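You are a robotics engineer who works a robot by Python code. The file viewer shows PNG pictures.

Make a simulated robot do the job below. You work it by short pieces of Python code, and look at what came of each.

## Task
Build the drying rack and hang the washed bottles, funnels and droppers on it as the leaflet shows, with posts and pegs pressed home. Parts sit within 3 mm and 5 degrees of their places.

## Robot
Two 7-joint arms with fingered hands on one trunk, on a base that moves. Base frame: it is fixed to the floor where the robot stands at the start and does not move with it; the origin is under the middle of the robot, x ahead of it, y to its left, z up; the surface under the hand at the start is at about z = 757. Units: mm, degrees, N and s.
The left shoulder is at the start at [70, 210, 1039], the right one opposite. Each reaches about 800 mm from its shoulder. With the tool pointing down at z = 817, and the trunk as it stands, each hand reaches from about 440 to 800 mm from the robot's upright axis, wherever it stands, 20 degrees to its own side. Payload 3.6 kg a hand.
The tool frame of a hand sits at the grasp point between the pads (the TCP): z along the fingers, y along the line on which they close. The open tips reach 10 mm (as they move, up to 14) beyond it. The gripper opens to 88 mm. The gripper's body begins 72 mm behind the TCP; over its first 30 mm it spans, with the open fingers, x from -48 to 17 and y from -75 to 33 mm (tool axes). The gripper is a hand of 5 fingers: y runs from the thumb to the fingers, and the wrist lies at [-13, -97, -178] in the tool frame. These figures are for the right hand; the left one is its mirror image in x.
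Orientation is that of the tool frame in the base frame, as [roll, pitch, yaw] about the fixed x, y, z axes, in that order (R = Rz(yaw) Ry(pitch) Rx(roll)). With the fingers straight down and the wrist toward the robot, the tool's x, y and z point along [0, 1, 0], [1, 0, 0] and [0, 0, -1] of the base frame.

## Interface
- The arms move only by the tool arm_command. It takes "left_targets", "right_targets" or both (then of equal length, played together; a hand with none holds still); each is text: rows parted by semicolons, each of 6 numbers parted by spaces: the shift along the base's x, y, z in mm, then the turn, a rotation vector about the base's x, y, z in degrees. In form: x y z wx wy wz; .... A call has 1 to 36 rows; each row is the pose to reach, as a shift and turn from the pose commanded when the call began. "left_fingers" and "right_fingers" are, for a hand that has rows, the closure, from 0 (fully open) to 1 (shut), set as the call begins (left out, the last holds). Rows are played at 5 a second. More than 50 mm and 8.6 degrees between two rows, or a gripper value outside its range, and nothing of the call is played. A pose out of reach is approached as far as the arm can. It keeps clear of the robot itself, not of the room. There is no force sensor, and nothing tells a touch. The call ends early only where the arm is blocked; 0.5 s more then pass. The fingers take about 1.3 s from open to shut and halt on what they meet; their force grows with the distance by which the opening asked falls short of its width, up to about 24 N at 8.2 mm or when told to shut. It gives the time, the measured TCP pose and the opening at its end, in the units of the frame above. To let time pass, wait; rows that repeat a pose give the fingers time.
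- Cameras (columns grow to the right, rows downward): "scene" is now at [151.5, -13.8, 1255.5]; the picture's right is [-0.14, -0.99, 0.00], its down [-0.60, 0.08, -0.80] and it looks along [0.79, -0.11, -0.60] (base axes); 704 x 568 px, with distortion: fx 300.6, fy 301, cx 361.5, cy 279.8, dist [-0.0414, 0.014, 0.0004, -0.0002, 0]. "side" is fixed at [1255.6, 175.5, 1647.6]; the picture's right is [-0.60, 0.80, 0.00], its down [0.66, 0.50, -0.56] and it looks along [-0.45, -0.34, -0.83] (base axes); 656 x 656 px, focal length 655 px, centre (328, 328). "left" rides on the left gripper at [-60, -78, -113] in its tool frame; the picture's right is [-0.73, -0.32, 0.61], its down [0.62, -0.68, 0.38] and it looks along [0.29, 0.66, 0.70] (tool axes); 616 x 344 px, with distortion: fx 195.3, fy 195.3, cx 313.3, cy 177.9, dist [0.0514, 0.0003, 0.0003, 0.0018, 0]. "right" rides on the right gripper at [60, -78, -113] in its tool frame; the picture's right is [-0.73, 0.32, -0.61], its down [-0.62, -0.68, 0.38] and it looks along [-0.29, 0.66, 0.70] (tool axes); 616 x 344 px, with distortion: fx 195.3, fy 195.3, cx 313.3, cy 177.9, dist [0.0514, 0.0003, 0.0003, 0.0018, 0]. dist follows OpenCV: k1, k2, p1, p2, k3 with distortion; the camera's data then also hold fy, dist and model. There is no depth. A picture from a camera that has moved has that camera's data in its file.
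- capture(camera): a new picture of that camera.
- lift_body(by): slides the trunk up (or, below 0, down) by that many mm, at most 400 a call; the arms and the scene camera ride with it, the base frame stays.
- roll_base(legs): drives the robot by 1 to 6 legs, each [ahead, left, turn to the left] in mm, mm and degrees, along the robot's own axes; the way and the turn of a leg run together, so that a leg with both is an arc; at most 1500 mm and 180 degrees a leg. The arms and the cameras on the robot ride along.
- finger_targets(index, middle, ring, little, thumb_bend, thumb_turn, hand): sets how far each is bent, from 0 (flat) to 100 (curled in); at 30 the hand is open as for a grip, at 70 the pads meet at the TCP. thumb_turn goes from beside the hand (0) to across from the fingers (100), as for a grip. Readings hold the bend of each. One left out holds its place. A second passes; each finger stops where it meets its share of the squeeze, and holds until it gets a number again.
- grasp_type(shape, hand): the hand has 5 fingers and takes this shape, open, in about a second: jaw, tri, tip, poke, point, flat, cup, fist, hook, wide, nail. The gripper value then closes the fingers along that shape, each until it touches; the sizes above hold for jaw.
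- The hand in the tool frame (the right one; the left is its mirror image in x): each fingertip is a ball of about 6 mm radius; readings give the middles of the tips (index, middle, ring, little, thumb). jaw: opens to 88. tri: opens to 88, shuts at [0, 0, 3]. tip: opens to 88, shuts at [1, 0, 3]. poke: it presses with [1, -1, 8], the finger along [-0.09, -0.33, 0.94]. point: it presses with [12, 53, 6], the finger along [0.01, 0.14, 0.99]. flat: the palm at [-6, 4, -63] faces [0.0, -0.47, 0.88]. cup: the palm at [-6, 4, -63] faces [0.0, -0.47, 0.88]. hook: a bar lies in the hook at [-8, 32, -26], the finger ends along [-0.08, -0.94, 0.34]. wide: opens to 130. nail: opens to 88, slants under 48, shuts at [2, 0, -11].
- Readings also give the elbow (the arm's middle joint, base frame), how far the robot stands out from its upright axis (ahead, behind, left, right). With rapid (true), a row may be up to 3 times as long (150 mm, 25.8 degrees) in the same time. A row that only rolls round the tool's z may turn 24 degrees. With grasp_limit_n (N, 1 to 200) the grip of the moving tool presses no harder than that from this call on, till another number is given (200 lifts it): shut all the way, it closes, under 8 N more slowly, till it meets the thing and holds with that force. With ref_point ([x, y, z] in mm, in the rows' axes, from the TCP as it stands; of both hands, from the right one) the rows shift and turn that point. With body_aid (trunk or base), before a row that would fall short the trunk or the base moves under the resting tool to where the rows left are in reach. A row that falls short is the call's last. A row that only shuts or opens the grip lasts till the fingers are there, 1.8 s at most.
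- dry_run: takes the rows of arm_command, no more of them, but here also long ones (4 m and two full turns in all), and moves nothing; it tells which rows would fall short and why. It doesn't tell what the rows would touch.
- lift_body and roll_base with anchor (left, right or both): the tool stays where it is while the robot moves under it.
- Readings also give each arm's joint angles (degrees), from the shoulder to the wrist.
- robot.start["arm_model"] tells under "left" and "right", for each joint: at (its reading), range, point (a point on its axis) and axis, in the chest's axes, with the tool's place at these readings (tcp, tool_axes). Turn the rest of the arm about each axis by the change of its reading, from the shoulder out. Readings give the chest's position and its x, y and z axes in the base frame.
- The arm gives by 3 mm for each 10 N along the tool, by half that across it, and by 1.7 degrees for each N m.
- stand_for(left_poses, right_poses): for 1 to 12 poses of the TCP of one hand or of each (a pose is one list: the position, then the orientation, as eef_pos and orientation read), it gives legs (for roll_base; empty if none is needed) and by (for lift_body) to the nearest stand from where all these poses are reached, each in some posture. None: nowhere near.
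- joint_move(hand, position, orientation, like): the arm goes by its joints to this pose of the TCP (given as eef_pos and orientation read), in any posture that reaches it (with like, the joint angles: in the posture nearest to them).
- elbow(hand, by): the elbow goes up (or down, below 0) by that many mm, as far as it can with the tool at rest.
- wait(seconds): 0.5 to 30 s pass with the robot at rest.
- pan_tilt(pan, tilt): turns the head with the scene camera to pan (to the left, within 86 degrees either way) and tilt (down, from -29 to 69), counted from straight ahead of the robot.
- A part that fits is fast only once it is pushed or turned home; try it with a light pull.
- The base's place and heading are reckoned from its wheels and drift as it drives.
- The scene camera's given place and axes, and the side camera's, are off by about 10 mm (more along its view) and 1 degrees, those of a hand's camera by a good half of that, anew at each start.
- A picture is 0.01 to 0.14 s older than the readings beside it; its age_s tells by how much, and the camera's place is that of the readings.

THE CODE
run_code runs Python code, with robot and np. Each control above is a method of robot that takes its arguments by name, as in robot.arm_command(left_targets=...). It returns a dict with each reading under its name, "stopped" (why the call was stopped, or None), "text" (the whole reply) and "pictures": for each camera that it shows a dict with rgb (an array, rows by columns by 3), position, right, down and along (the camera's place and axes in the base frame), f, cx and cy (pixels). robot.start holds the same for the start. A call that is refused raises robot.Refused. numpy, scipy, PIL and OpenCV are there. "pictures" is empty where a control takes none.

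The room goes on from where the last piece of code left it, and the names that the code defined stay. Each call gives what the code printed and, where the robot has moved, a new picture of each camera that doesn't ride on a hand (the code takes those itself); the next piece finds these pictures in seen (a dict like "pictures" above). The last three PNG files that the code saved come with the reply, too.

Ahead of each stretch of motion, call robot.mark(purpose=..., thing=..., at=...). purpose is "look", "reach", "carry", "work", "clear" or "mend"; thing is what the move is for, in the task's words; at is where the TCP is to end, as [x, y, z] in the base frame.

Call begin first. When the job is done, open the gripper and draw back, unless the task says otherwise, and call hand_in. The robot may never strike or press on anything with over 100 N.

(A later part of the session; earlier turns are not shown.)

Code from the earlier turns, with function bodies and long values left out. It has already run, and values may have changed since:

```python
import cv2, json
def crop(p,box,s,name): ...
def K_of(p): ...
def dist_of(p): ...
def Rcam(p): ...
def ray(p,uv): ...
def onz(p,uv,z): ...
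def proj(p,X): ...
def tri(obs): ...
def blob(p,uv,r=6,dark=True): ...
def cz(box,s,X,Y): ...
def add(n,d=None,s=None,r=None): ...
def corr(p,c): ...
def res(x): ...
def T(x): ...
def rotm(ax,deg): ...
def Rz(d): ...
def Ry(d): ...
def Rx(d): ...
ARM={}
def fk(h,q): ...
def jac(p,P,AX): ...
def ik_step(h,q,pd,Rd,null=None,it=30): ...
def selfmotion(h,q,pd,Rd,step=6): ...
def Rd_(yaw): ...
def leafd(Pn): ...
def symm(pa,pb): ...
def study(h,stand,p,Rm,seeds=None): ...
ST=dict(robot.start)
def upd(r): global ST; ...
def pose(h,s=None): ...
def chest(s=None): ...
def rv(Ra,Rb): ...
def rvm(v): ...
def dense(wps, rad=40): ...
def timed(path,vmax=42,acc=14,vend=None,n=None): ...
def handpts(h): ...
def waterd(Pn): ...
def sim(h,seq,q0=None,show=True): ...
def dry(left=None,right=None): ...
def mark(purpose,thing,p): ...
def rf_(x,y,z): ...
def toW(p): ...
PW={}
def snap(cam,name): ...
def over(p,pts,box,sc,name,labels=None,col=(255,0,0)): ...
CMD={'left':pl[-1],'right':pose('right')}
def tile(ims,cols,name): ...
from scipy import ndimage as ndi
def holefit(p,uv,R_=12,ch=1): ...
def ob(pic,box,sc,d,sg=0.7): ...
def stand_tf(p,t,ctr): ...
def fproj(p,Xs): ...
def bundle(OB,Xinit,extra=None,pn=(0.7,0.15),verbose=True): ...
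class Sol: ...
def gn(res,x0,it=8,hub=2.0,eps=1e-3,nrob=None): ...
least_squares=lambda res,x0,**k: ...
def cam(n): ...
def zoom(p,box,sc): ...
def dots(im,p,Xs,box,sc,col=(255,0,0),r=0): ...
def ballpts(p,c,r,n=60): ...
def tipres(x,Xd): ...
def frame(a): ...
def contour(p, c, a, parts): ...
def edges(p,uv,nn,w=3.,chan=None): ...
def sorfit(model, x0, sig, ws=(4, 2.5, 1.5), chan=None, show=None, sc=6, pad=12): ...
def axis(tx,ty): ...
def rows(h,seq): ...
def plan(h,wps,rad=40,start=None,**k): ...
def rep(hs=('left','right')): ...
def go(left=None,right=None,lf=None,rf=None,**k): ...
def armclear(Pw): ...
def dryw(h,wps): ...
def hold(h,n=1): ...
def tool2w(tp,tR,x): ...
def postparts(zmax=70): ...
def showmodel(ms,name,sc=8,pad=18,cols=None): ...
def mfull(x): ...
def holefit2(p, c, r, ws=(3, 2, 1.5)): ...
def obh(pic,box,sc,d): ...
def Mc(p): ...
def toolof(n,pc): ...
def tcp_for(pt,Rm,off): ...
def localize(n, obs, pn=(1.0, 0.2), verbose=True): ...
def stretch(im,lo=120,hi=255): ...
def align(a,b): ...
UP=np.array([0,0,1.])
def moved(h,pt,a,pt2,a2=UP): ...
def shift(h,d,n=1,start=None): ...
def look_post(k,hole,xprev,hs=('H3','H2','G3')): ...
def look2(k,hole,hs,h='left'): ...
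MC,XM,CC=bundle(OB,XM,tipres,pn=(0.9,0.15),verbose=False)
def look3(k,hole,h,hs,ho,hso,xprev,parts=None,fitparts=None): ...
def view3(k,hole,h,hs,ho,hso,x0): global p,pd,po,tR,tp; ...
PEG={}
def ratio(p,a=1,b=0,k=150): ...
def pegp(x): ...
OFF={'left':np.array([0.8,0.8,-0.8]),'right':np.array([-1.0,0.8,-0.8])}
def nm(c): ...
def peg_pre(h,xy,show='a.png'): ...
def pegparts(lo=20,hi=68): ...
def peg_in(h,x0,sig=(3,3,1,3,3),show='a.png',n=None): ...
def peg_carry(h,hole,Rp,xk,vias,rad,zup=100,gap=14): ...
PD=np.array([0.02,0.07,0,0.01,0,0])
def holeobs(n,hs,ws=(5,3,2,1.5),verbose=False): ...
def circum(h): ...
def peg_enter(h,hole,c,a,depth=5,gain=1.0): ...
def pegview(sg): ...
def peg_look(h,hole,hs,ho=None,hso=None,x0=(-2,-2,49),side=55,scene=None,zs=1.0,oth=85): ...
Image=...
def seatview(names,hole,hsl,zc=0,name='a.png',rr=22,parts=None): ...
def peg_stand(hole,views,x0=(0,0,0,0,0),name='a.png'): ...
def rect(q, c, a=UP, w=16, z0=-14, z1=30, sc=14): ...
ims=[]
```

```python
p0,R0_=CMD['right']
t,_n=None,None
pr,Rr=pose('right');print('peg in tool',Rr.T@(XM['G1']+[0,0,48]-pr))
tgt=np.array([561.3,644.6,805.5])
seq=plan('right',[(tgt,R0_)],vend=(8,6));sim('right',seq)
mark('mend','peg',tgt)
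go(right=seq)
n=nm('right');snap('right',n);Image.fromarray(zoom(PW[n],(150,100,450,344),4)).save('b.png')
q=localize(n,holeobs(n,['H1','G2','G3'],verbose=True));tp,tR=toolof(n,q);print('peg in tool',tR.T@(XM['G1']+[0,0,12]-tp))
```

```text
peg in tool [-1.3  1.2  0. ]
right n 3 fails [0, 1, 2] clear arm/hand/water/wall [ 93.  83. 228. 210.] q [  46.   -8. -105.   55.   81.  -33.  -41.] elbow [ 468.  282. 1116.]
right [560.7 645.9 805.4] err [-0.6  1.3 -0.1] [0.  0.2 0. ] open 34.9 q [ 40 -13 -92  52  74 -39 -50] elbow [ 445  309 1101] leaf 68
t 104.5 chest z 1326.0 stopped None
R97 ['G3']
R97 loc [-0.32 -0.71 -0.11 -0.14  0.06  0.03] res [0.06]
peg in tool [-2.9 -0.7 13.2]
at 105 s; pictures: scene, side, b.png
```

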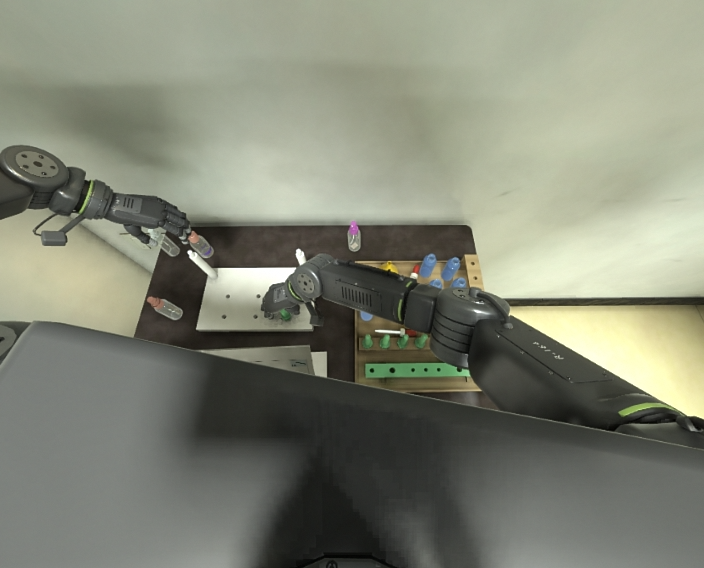

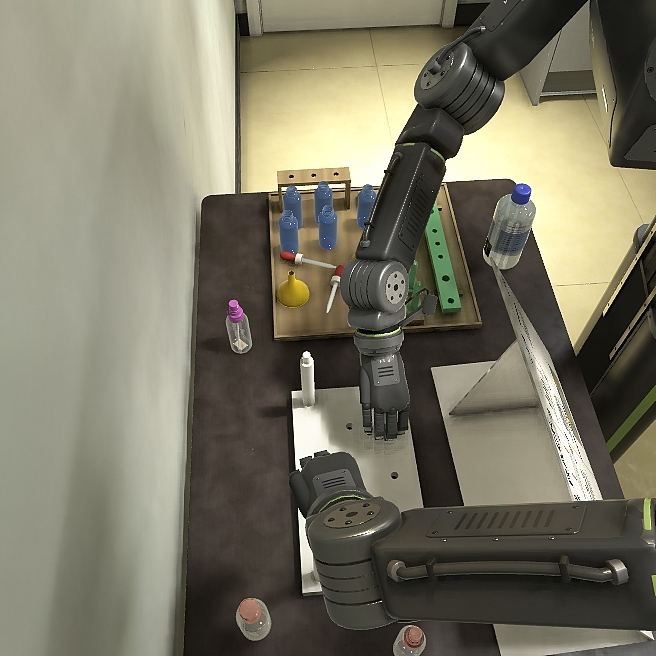

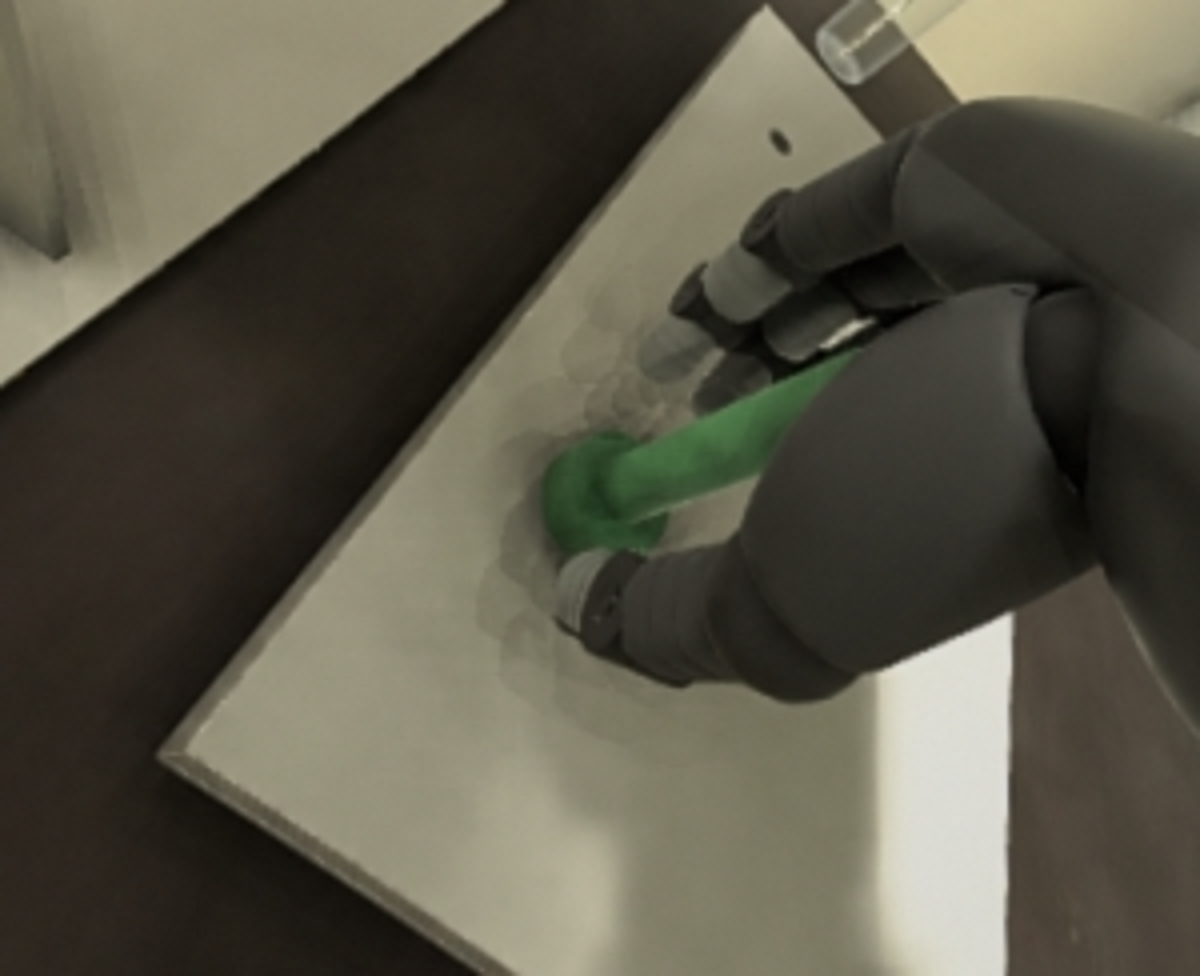

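```python
mark('work','peg',CMD['right'][0]+[0,0,-13])
go(right=shift('right',[0.6,0,0],1),rf=1,grasp_limit_n=7)
print(ST['right_fingertips'])
go(right=shift('right',[0.8,-1.5,-13],4))
print(ST['right_fingertips'])
def seat(hole,views,name='a.png'):
    ims=[]
    for h,hs in views:
        n=nm(h if h!='side' else 'D');snap(h,n)
        q=corr(cam(n),PD) if h=='side' else localize(n,holeobs(n,hs,verbose=True),verbose=False)
        v=q['position']-XM[hole];D=np.linalg.norm(v[:2]);ze=-11.3*v[2]/(D-11.3);z1=int(ze)+62;sc=10
        im=rect(q,XM[hole],z0=int(ze)-10,z1=z1,sc=sc,w=20);y=int((z1-ze)*sc);cv2.line(im,(150,y),(190,y),(255,0,255),1);cv2.line(im,(210,y),(250,y),(255,0,255),1);ims.append(im)
    tile(ims,len(ims),name)
seat('G1',[('right',['H1','G2','G3']),('left',['H1','H2','H3','G2','G3']),('side',None)])
```

```text
right [560.5 645.5 805.6] err [-1.4  0.9  0.1] [0.  0.2 0.1] open 0.2 q [ 40 -13 -92  52  74 -39 -50] elbow [ 449  311 1102] leaf 68
t 106.4 chest z 1326.0 stopped None
[[5.0, 7.0, 3.3], [-9.8, 8.9, 4.2], [-23.3, 0.7, 0.2], [-35.8, 2.5, -10.4], [-0.7, -9.2, 2.7]]
right [561.  644.7 800.1] err [-1.7  1.6  7.6] [0.2 0.2 0.1] open 2.1 q [  44  -14 -101   49   85  -34  -51] elbow [ 461  317 1112] leaf 70
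t 108.0 chest z 1326.0 stopped None
[[6.7, 6.2, 3.7], [-9.2, 7.9, 4.8], [-23.3, 0.7, 0.2], [-35.8, 2.5, -10.4], [0.6, -8.7, 2.7]]
R98 ['G3']
elev 52.1 az -121 d 159
L99 ['H1', 'H2', 'H3', 'G2', 'G3']
elev 51.4 az 85 d 414
elev 63.4 az 75 d 971
at 108 s; pictures: scene, side, a.png
```

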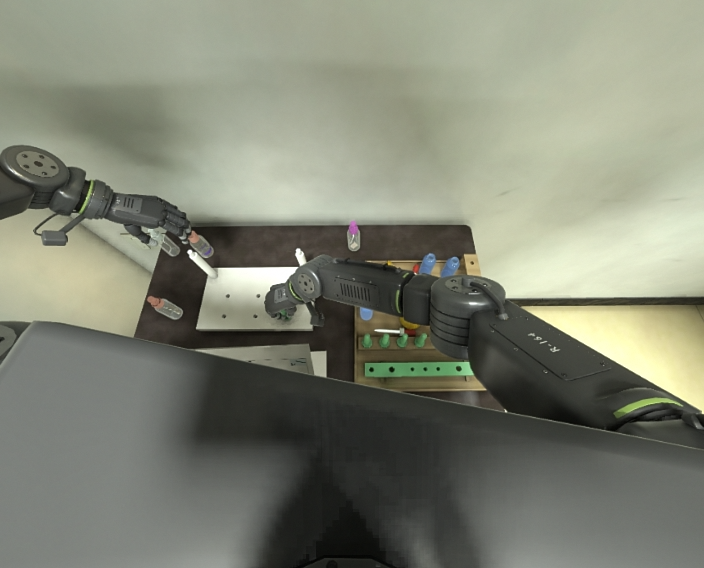

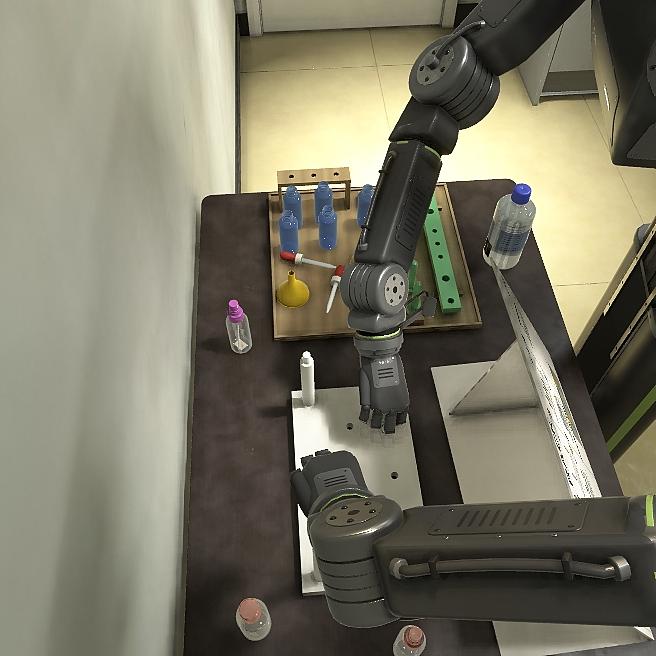

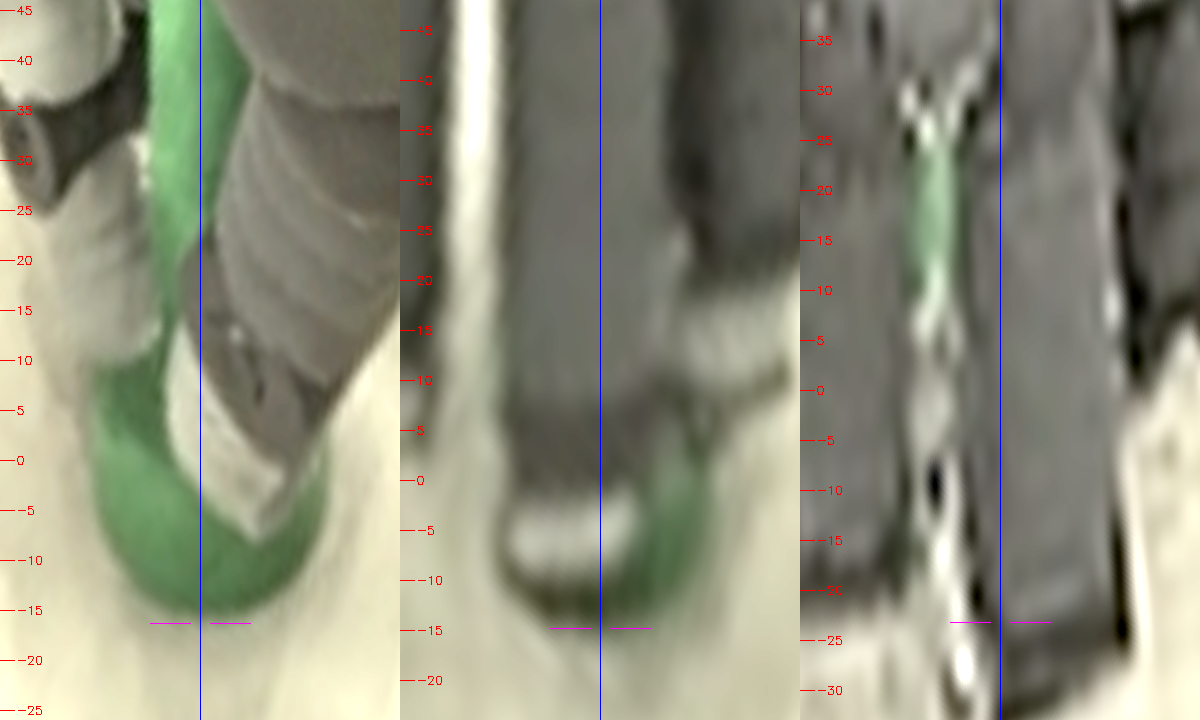

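```python
seq=shift('right',[0,0,-2],1);seq+=shift('right',[-0.8,1.2,16],4,seq[-1])
go(right=seq)
print(ST['right_fingertips'])
seat('G1',[('right',['H1','G2','G3']),('left',['H1','H2','H3','G2','G3']),('side',None)])
```

```text
right [561.2 644.8 803.5] err [-0.7  0.5 -3. ] [-0.1  0.2  0.1] open 1.4 q [ 41 -13 -95  52  76 -38 -49] elbow [ 449  308 1103] leaf 69
t 109.4 chest z 1326.0 stopped None
[[6.3, 6.9, 2.5], [-10.1, 9.8, 4.4], [-23.3, 0.7, 0.2], [-35.8, 2.5, -10.4], [0.8, -8.0, 3.0]]
R101 ['H1', 'G3']
elev 53.0 az -121 d 161
L102 ['H1', 'H2', 'H3', 'G2', 'G3']
elev 51.2 az 85 d 415
elev 63.4 az 75 d 971
at 109 s; pictures: scene, side, a.png
```

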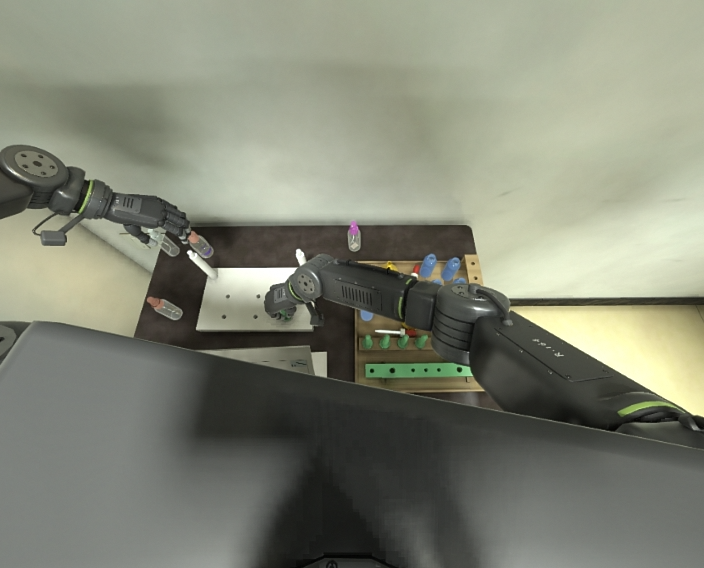

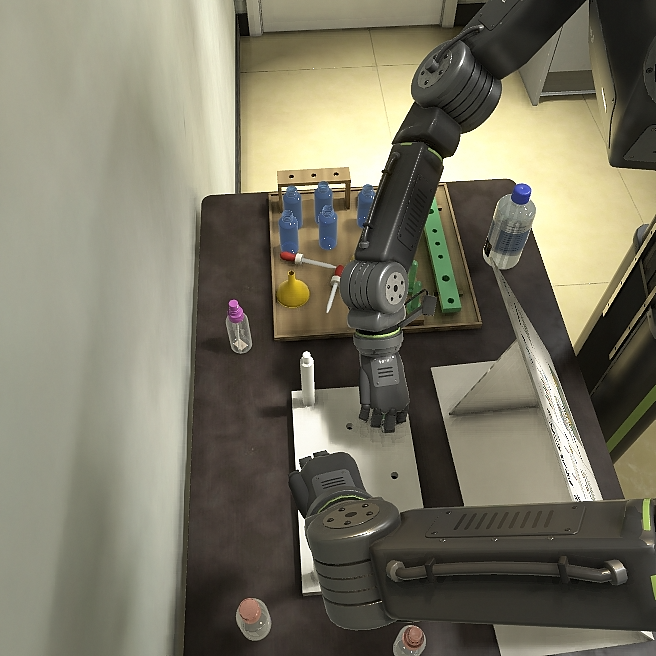

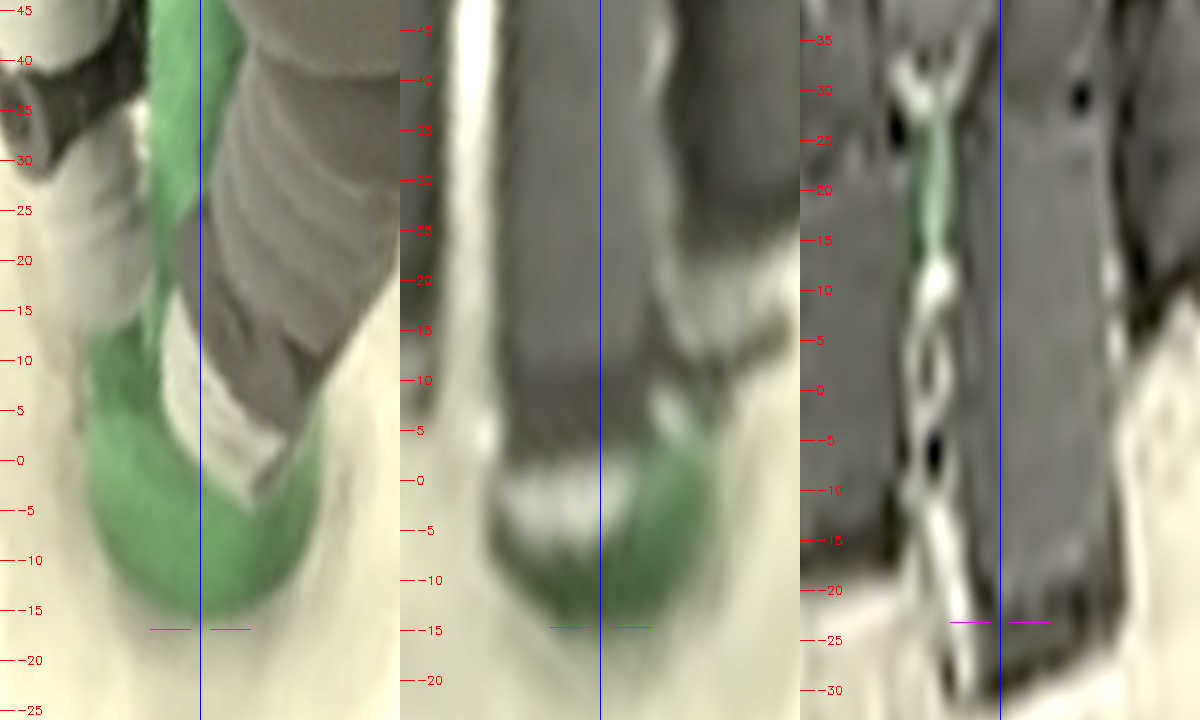

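```python
def handsph(h,o):
    S=[]
    def cap(a,ra,b,rb,n=4):
        for t in np.linspace(0,1,n): S.append(np.r_[np.array(a)*(1-t)+np.array(b)*t,ra*(1-t)+rb*t])
    for xt,xm,xk_,zt,zm in((5,8,10,3,-22),(-9,-7,-6,3,-22),(-23,-22,-22,0,-24),(-36,-38,-39,-11,-33)):
        cap((xt,6+o/2,zt),7,(xm,24+.33*o,zm),8.5);cap((xm,24+.33*o,zm),8.5,(xk_,23,-62),10)
    cap((0,-7-o/2,3),7,(2,-22-.28*o,-22),10);cap((2,-22-.28*o,-22),10,(4,-31-.1*o,-50),15);cap((4,-31-.1*o,-50),15,(2,-32,-85),17)
    for x in(-33,-15,3): cap((x,14,-76),15,(x*.6-6,-55,-125),20,6)
    cap((-13,-64,-134),36,(-13,-97,-178),50,3);cap((60,-78,-113),22,(62,-95,-135),24,2);cap((62,-95,-135),12,(10,-95,-165),12,3)
    S=np.array(S)
    if h=='left': S[:,0]*=-1
    return S
def cyl(xy,*tiers): return [(xy[0],xy[1],r,z0,z1) for r,z0,z1 in tiers]
OB={}
def obpeg(xy,z=780.3): return cyl(xy,(11.5,z-2,z+12),(6,z,z+77))
def obbot(xy): return cyl(xy,(16.5,765,845),(10.5,845,855))
def obfun(xy): return cyl(xy,(28,765,772),(21,772,782),(14,782,792),(8,792,802),(5.5,802,825))
for i in range(2,7): OB['k%d'%i]=obpeg(PEG[i],778.5);OB['b%d'%i]=obbot(XM['b%d'%i])
OB['b1']=obbot(XM['b1']);OB['G1']=obpeg(XM['G1'])
for k in('f1','f2'): OB[k]=obfun(XM[k])
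for k in('P1','P2'): OB[k]=cyl(XM[k],(9,780,901),(5,901,914))
OB['spray']=cyl((779,474),(18,757,872));OB['pink1']=cyl((578,946),(18,757,868));OB['pink2']=cyl((764,896),(18,757,868));OB['water']=cyl((319,325),(37,757,890),(17,890,925))
OB['stand']=sum([cyl((x,182),(16,765,842)) for x in np.arange(595,700,12)],[])
OB['rail']=sum([cyl((435-(y-185)/100,y),(16,775,787)) for y in np.arange(182,442,12)],[])
for d in('d1','d2','d3'):
    u=XM[d+'c']-XM[d+'tip'];u/=np.linalg.norm(u);OB[d]=sum([cyl(XM[d+'c']+u*s,(9 if s>-8 else 5,768,XM[d+'c'][2]+(9 if s>-8 else 4))) for s in range(-64,32,6)],[])
OB['strut']=sum([cyl((x,598),(6,757,757+(500-x)*1.55)) for x in np.arange(400,500,8)],[])
def obd(Pn,Rn,skip=(),obs=None):
    out=[]
    for k,cs in (obs or OB).items():
        if k in skip: continue
        C=np.array(cs);dr=np.linalg.norm(Pn[:,None,:2]-C[None,:,:2],axis=2)-C[:,2];dz=np.maximum(Pn[:,None,2]-C[:,4],C[:,3]-Pn[:,None,2])
        d=np.hypot(np.clip(dr,0,None),np.clip(dz,0,None))+np.minimum(np.maximum(dr,dz),0)-Rn[:,None];out.append((d.min(),k))
    out.append(((leafd(Pn)-Rn).min(),'leaf'));out.append(((865-Pn[:,0]-Rn).min(),'wall'))
    return sorted(out)
def hclear(h,seq,o,skip=(),obs=None,k=3,show=True):
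    S=handsph(h,o);best={}
    for p,Rm in seq:
        for d,n in obd(p+S[:,:3]@Rm.T,S[:,3],skip,obs): best[n]=min(best.get(n,1e9),d)
    r=sorted((d,n) for n,d in best.items())[:k];s=' '.join('%s:%.0f'%(n,d) for d,n in r)
    if show: print(h,'clear',s)
    return s
def vline(xy,z0,z1,Rm): return [(np.r_[xy[:2],z],Rm) for z in np.linspace(z0,z1,8)]
print('k2 right')
for yaw in(-40,-30,-20,-10,0,10): print(yaw,hclear('right',vline(PEG[2],802,900,Rd_(yaw)),30,['k2'],show=False))
print('H1 right')
for yaw in(30,40,50,60,70,90,110): print(yaw,hclear('right',vline(XM['H1'],800,900,Rd_(yaw)),30,show=False))
for i in range(3,7):
    print('k',i,'left')
    for yaw in(-170,-150,-135,-120,-105,-90): print(yaw,hclear('left',vline(PEG[i],802,900,Rd_(yaw)),30,['k%d'%j for j in range(2,i+1)],show=False))
print('k6 first');
for yaw in(-110,-90,-70,-50,-30): print(yaw,hclear('left',vline(PEG[6],802,900,Rd_(yaw)),30,['k6'],show=False))
```

```text
k2 right
-40 k3:7 b1:11 rail:25
-30 b1:10 k3:13 rail:23
-20 b1:7 k3:19 rail:22
-10 b1:3 rail:21 k3:24
0 b1:-4 rail:20 k3:25
10 b1:-6 k3:20 rail:21
H1 right
30 G1:6 P1:9 leaf:46
40 G1:11 P1:14 leaf:46
50 P1:16 G1:17 leaf:50
60 P1:16 G1:23 leaf:57
70 P1:14 G1:29 leaf:67
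90 P1:6 G1:35 leaf:95
110 P1:-7 G1:26 b6:90
k 3 left
-170 d1:4 f1:19 rail:21
-150 d1:3 k4:14 rail:21
-135 d1:4 k4:5 rail:24
-120 k4:-3 d1:7 rail:27
-105 k4:-11 d1:11 b1:26
-90 k4:-12 d1:16 k5:29
k 4 left
-170 d1:3 rail:21 k5:25
-150 d1:5 k5:14 rail:22
-135 k5:5 d1:9 rail:23
-120 k5:-4 d1:10 rail:27
-105 k5:-11 d1:7 f1:24
-90 k5:-12 d1:6 f1:15
k 5 left
-170 d1:10 rail:21 b6:24
-150 d1:12 k6:14 rail:22
-135 k6:6 d1:14 rail:24
-120 k6:-3 d1:14 rail:27
-105 k6:-11 d1:11 leaf:12
-90 k6:-12 d1:11 leaf:16
k 6 left
-170 b6:14 rail:22 d1:23
-150 rail:22 b6:22 d1:29
-135 rail:24 d1:28 b6:30
-120 d1:21 leaf:24 rail:27
-105 leaf:-1 d1:16 rail:31
-90 leaf:-22 d1:13 b6:22
k6 first
-110 k5:-6 leaf:8 d1:18
-90 leaf:-22 k5:-4 d1:13
-70 leaf:-13 k5:-6 b6:9
-50 leaf:-38 b6:1 k5:3
-30 leaf:-17 b6:7 k5:12
at 109 s; pictures: none, as the robot has not moved
```

```python
p0,R0_=CMD['right']
Rk=Rd_(-20);tk=tcp_for(np.r_[PEG[2],804],Rk,[-2,0,0])-OFF['right']
wps=[(p0+[0,0,100],R0_),((540,450,915),Rd_(40)),(tk+[0,0,100],Rk),(tk,Rk)]
seq=plan('right',wps,rad=[25,80,25],vend=(14,15))
sim('right',seq);hclear('right',seq,32,['k2','G1'],k=5);hclear('right',seq,32,k=5);dry(right=seq);print(len(seq))
print(ARM['right']['lo'],ARM['right']['hi'])
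```

```text
right n 24 fails [0, 1] clear arm/hand/water/wall [ 73.  24.  24. 210.] q [-11.  32. -48. 113. -23. -66.  73.] elbow [ 190.  114. 1058.]
right clear b1:5 k3:17 rail:24 leaf:26 water:41
right clear b1:5 G1:8 k2:8 k3:17 rail:24
DRY: every row is in reach
24
[ -66.   -8. -147.    2. -164.  -81. -172.] [170. 147. 147. 144. 164.  81. 172.]
at 109 s; pictures: scene, side
```

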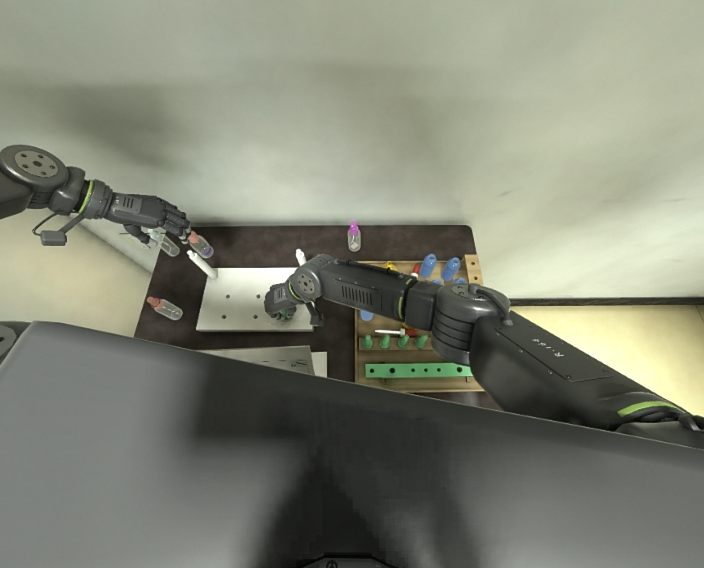

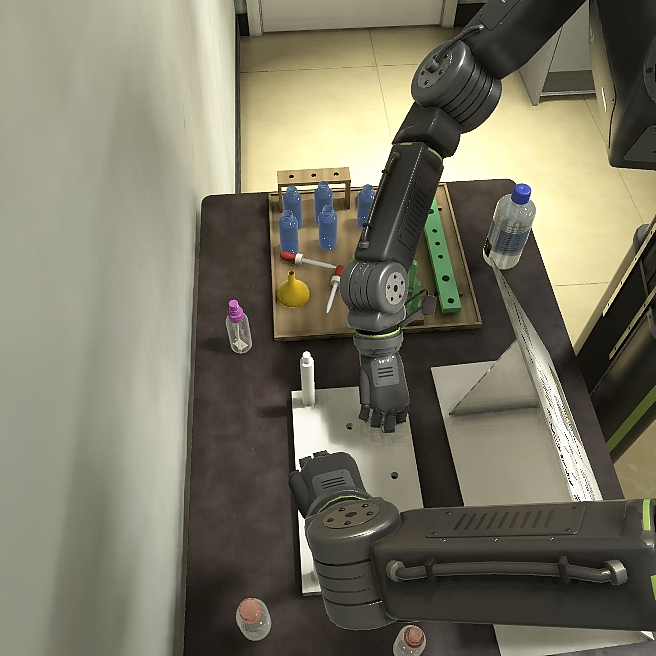

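```python
p0,R0_=CMD['right']
mark('clear','peg',p0+[0,0,100])
go(right=shift('right',[0,0,-1],1),rf=0.66)
p0,R0_=CMD['right']
Rk=Rd_(-26);tk=tcp_for(np.r_[PEG[2],804],Rk,[-2,0,0])-OFF['right']
wps=[(p0+[0,0,100],R0_),((540,450,915),Rd_(40)),(tk+[0,0,100],Rk),(tk,Rk)]
seq=plan('right',wps,rad=[25,80,25],vend=(14,15));sim('right',seq);hclear('right',seq,30,k=5)
mark('reach','peg',tk)
go(right=seq)
def peg_pre2(h,xy,show='a.png'):
    n=nm(h);snap(h,n);p=cam(n);tp,tR=p['tool'];sg=1 if h=='right' else -1
    def model(y): return [(p,np.r_[y[:2],y[2]],UP,[('s',16,6,40,6,8),('c',0,11.3,-120*sg,20*sg,12),('c',12,11.3,-150*sg,-90*sg,5)])]
    y,_=sorfit(model,np.r_[xy,778.5],[3,3,1],ws=(5,3,2,1.5),chan=[-1.5,2,-0.5]);t=tR.T@(np.r_[y[:2],tp[2]]-tp);print('peg in tool',t,'offset',y[:2]-xy,'collar bottom in tool',tp[2]-y[2])
    showmodel(model(y),show,sc=7,pad=30);return t,n
t,n=peg_pre2('right',PEG[2])
```

```text
right [562.  644.8 805.5] err [0.1 0.5 0. ] [0.  0.2 0. ] open 4.5 q [ 41 -13 -95  52  76 -38 -49] elbow [ 451  310 1107] leaf 69
t 110.2 chest z 1328.0 stopped None
right n 24 fails [0, 1] clear arm/hand/water/wall [ 72.  23.  24. 208.] q [-19.  22. -37. 112. -28. -65.  67.] elbow [ 159.  165. 1046.]
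right clear G1:7 k2:8 b1:8 k3:14 rail:25
right [497.9 279.8 804.7] err [-0.6  0.9 -0.1] [-0.   0.1  0.2] open 30.5 q [-24  16 -30 112 -30 -62  59] elbow [ 141  201 1045] leaf 162
t 115.8 chest z 1326.0 stopped None
fit [495.3  278.25 780.39] +- [0.22 0.4  0.67] med res 0.16 inl 0.91
peg in tool [-2.5 -1.6  0. ] offset [-1.3  0.4] collar bottom in tool 24.313801099544207
at 116 s; pictures: scene, side, a.png
```

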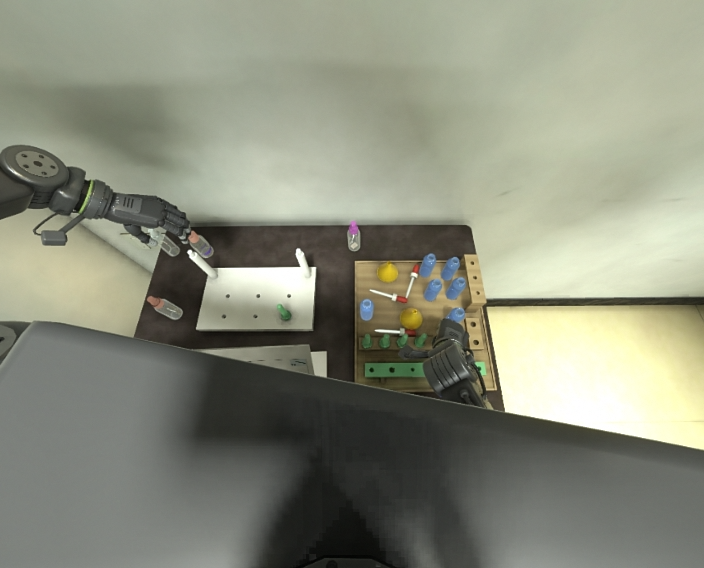

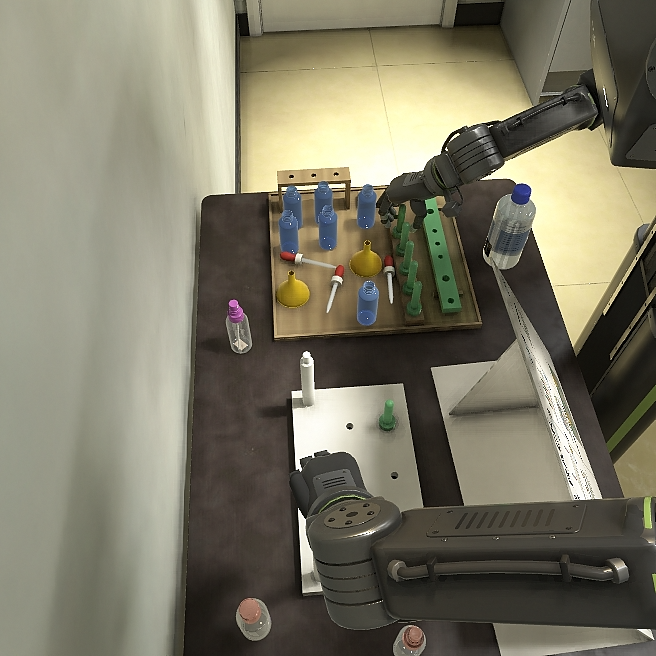

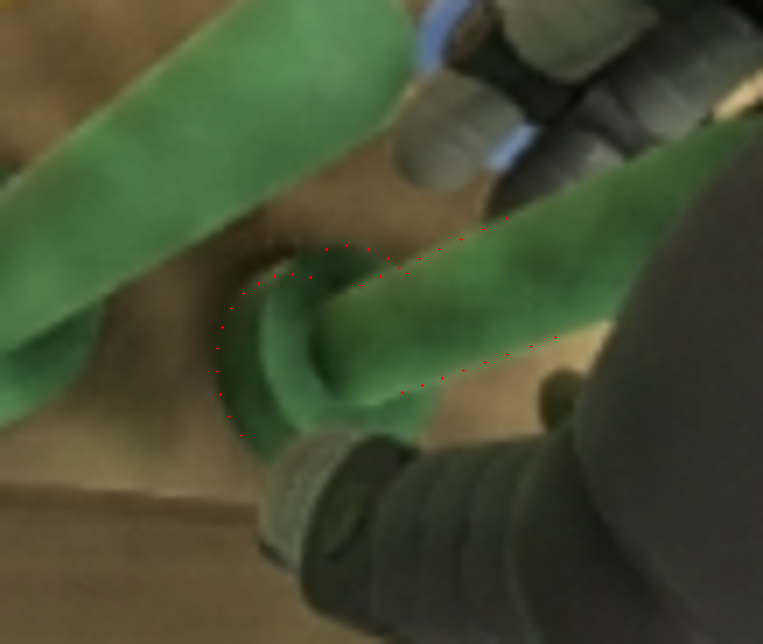

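```python
go(right=hold('right',1),rf=1,grasp_limit_n=7)
print(ST['right_fingertips'],circum('right'))
def pv2(sg): return [('c',0,11.3,-110*sg,60*sg,16),('c',12,11.3,-125*sg,-90*sg,4),('s',36,6,56,6,8,-sg)]
def peg_in2(h,x0=None,show='a.png',q=None):
    n=nm(h);snap(h,n);p=cam(n);tp,tR=p['tool'];sg=1 if h=='right' else -1;cc_,rr=circum(h)
    def ca(x):
        c=tp+tR@x[:3];a=tp+tR@np.r_[x[3:5],3]-c;return c,a/np.linalg.norm(a)
    def model(x): return [(p,*ca(x),pv2(sg))]
    x0=np.r_[cc_,24,cc_] if x0 is None else x0
    x,_=sorfit(model,x0,[2,2,.7,.7,.7],ws=(5,3,2,1.5),chan=[-1.5,2,-0.5]);c,a=ca(x);print('lean in tool',(tR.T@a)[:2]*57.3,'tips',cc_)
    showmodel(model(x),show,sc=7,pad=30);return x
xk=peg_in2('right')
```

```text
right [498.  279.8 804.8] err [-0.5  0.9  0. ] [0.  0.1 0.2] open 4.6 q [-24  16 -30 112 -30 -61  58] elbow [ 141  201 1045] leaf 163
t 117.4 chest z 1326.0 stopped None
[[6.4, 5.3, 4.2], [-9.4, 7.8, 4.1], [-23.4, 0.6, 0.0], [-36.7, 2.5, -9.9], [0.2, -11.6, 2.2]] (array([-2.7, -1. ]), np.float64(11.031067551497221))
fit [-2.6  -3.54 24.01 -2.51 -1.13] +- [0.35 0.46 0.6  0.32 0.54] med res 0.22 inl 0.86
lean in tool [0.2 6.5] tips [-2.7 -1. ]
at 118 s; pictures: scene, side, a.png
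```

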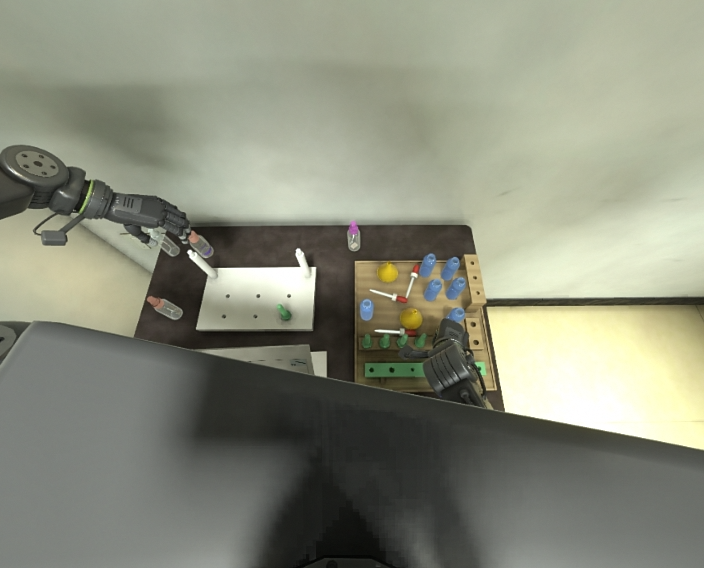

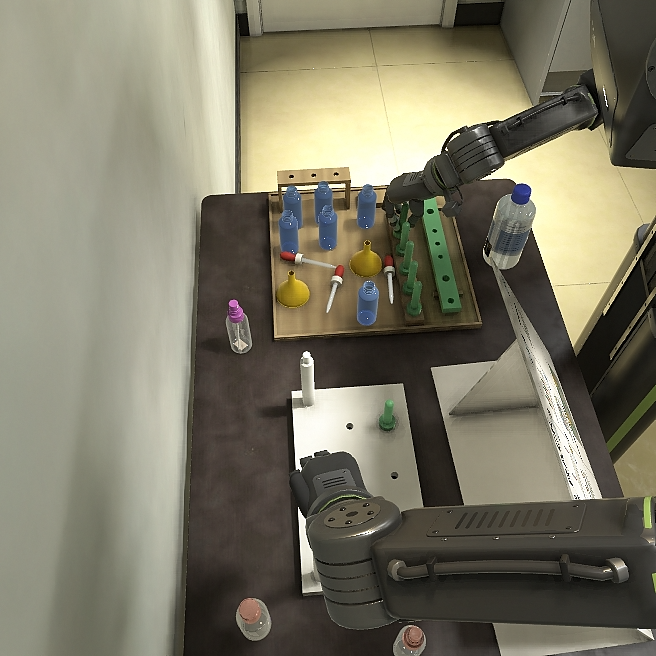

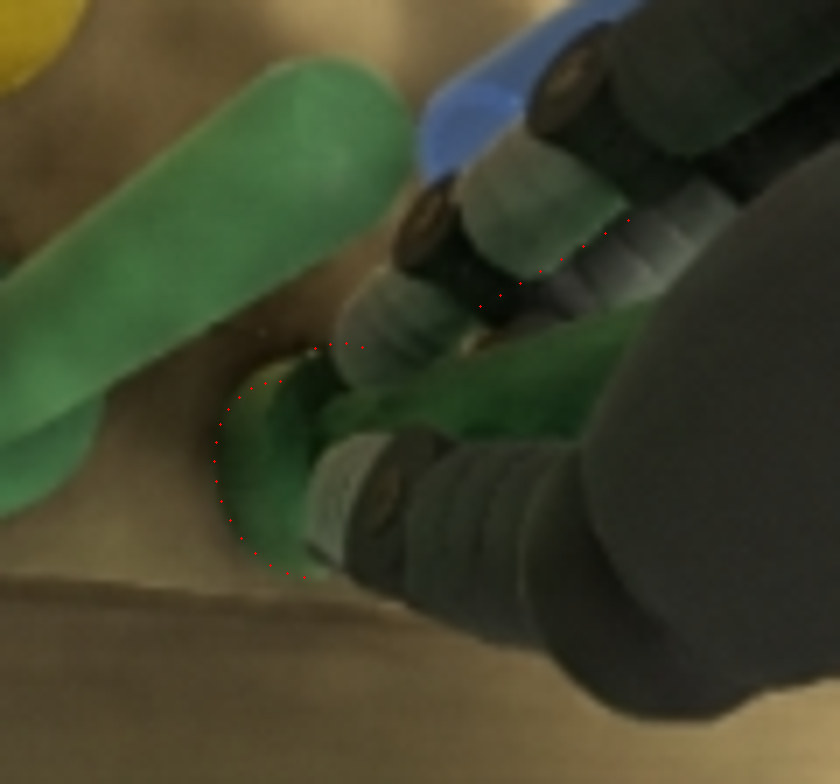

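```python
def peg_in2(h,x0=None,show='a.png',n=None):
    if n is None: n=nm(h);snap(h,n)
    p=cam(n);tp,tR=p['tool'];sg=1 if h=='right' else -1;cc_,rr=circum(h)
    def model(x): return [(p,*tool2w(tp,tR,x),pv2(sg))]
    if x0 is None:
        g=p['rgb'].astype(float);g=(g@[-1.,2,-1])/(g.sum(2)+30);best=[]
        for ly in np.arange(-14,14.1,1):
            x=np.r_[cc_[0],cc_[1]-21*np.tan(np.radians(ly)),24,0,ly];c,a=tool2w(tp,tR,x);uv,nn=contour(p,c,a,[('s',30,6,50,6,10,-sg)]);ui,_=contour(p,c,a,[('s',30,4.5,50,4.5,10,-sg)]);uo=2*uv-ui
            f=lambda u: ndi.map_coordinates(g,[u[:,1],u[:,0]],order=1).mean();best.append((f(ui)-f(uo),ly,x))
        x0=max(best,key=lambda b:b[0])[2]
    cx=np.r_[cc_,0]
    x,_=sorfit(model,x0,[1.5,2,.7,1.5,4],ws=(3,2,1.5),chan=[-1.5,2,-0.5]);print('axis at tips',x[:2]+(x[2]-3)*np.tan(np.radians(x[3:5])),'tips',cc_)
    showmodel(model(x),show,sc=7,pad=30);return x
xk=peg_in2('right')
n=nm('S');snap('scene',n);n2=nm('D');snap('side',n2)
tile([zoom(PW[n],(400,290,480,380),8),zoom(PW[n2],(370,170,450,260),8)],2,'b.png')
```

```text
fit [-2.44 -1.72 23.8   1.37 -7.55] +- [0.28 0.37 0.66 1.28 1.54] med res 0.25 inl 0.89
axis at tips [-1.9 -4.5] tips [-2.7 -1. ]
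at 120 s; pictures: a.png, b.png
```

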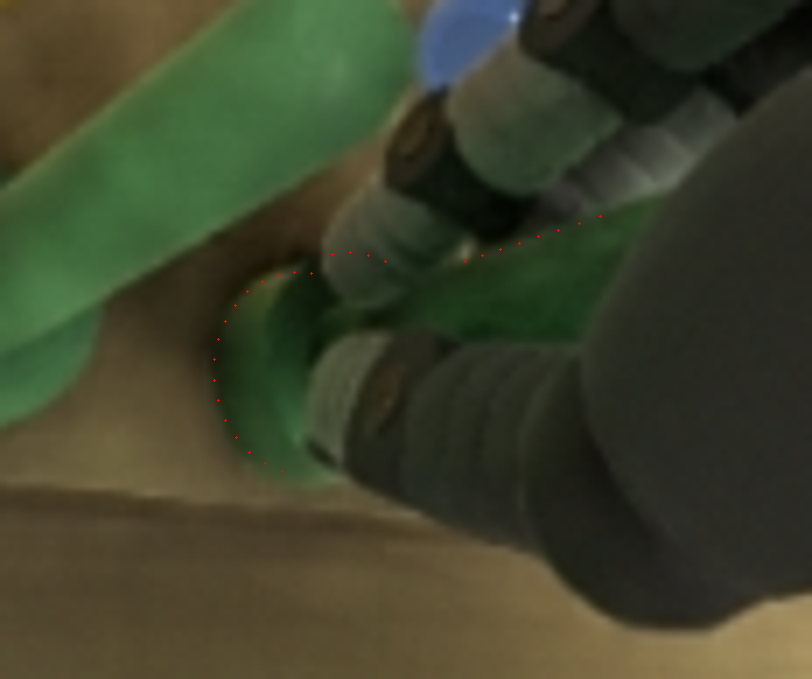

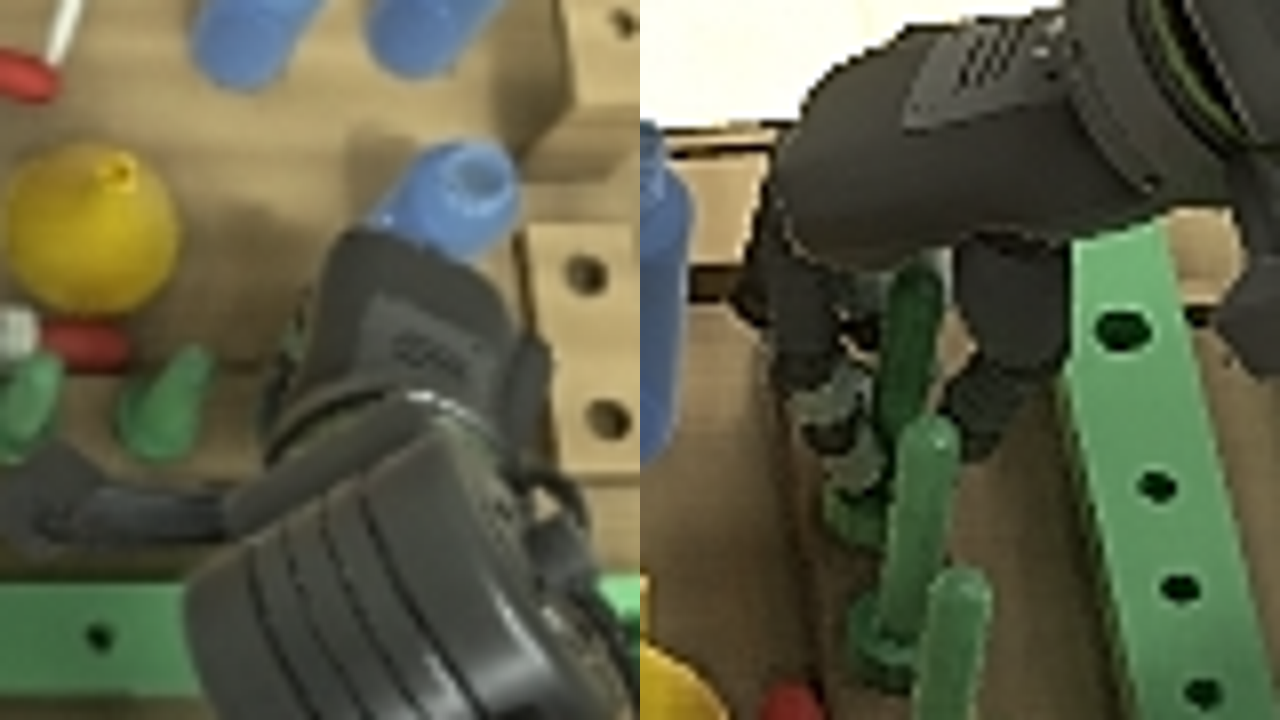

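```python
p0,R0_=CMD['right'];mark('carry','peg',XM['H1']+[0,0,24])
seq=[(p0+[0,0,2],R0_),(p0+[0,0,7],R0_),(p0+[0,0,17],R0_)]
seq+=plan('right',[(p0+[0,0,108],R0_),((575,560,920),Rd_(15))],start=seq[-1],rad=[20])
sim('right',seq);hclear('right',seq,8,['k2'],k=4)
go(right=seq)
ns=[nm(c) for c in 'RLDS']
for n,c_ in zip(ns,['right','left','side','scene']): snap(c_,n)
tp,tR=pose('right');ims=[]
for n in ns:
    q=corr(cam(n),PD) if n[0]=='D' else cam(n);c,a=tool2w(tp,tR,[-2.5,-1.5,24,0,0]);uv=fproj(q,np.array([c-12*a,c+78*a]));r_=int(25*q['f']/np.linalg.norm(c-q['position']))
    lo=(uv.min(0)-r_).astype(int);hi=(uv.max(0)+r_).astype(int);box=(lo[0],lo[1],hi[0],hi[1]);sc=max(1,int(600/max(hi-lo)));im=zoom(q,box,sc).copy()
    for u in contour(q,c,a,[('c',0,11.3,-90,90,13),('s',12,6,70,6,8),('c',72,6,90,270,7)])[0]: cv2.circle(im,tuple(int(round(v)) for v in (u-box[:2]+.5)*sc-.5),2,(255,0,0),-1)
    ims.append(im)
tile(ims,2,'a.png');print(circum('right'),ST['right_fingertips'])
```

```text
right n 15 fails [] clear arm/hand/water/wall [ 25.  14.  25. 230.] q [  4.  -8. -58. 101. -20. -78.  32.] elbow [ 295.  311. 1028.]
right clear leaf:13 k3:13 b1:15 rail:35
right [573.7 560.1 919.9] err [-1.3  0.1 -0.1] [-0.  -0.2 -0.1] open 3.5 q [ 10  -4 -65 101 -16 -81  40] elbow [ 322  288 1030] leaf 24
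t 123.5 chest z 1327.0 stopped None
(array([-4.4, -1.8]), np.float64(10.719593081302342)) [[5.0, 3.4, 3.8], [-10.6, 6.9, 2.6], [-22.4, 0.6, 0.5], [-36.4, 0.7, -9.9], [1.0, -11.1, 2.2]]
at 124 s; pictures: scene, side, a.png
```

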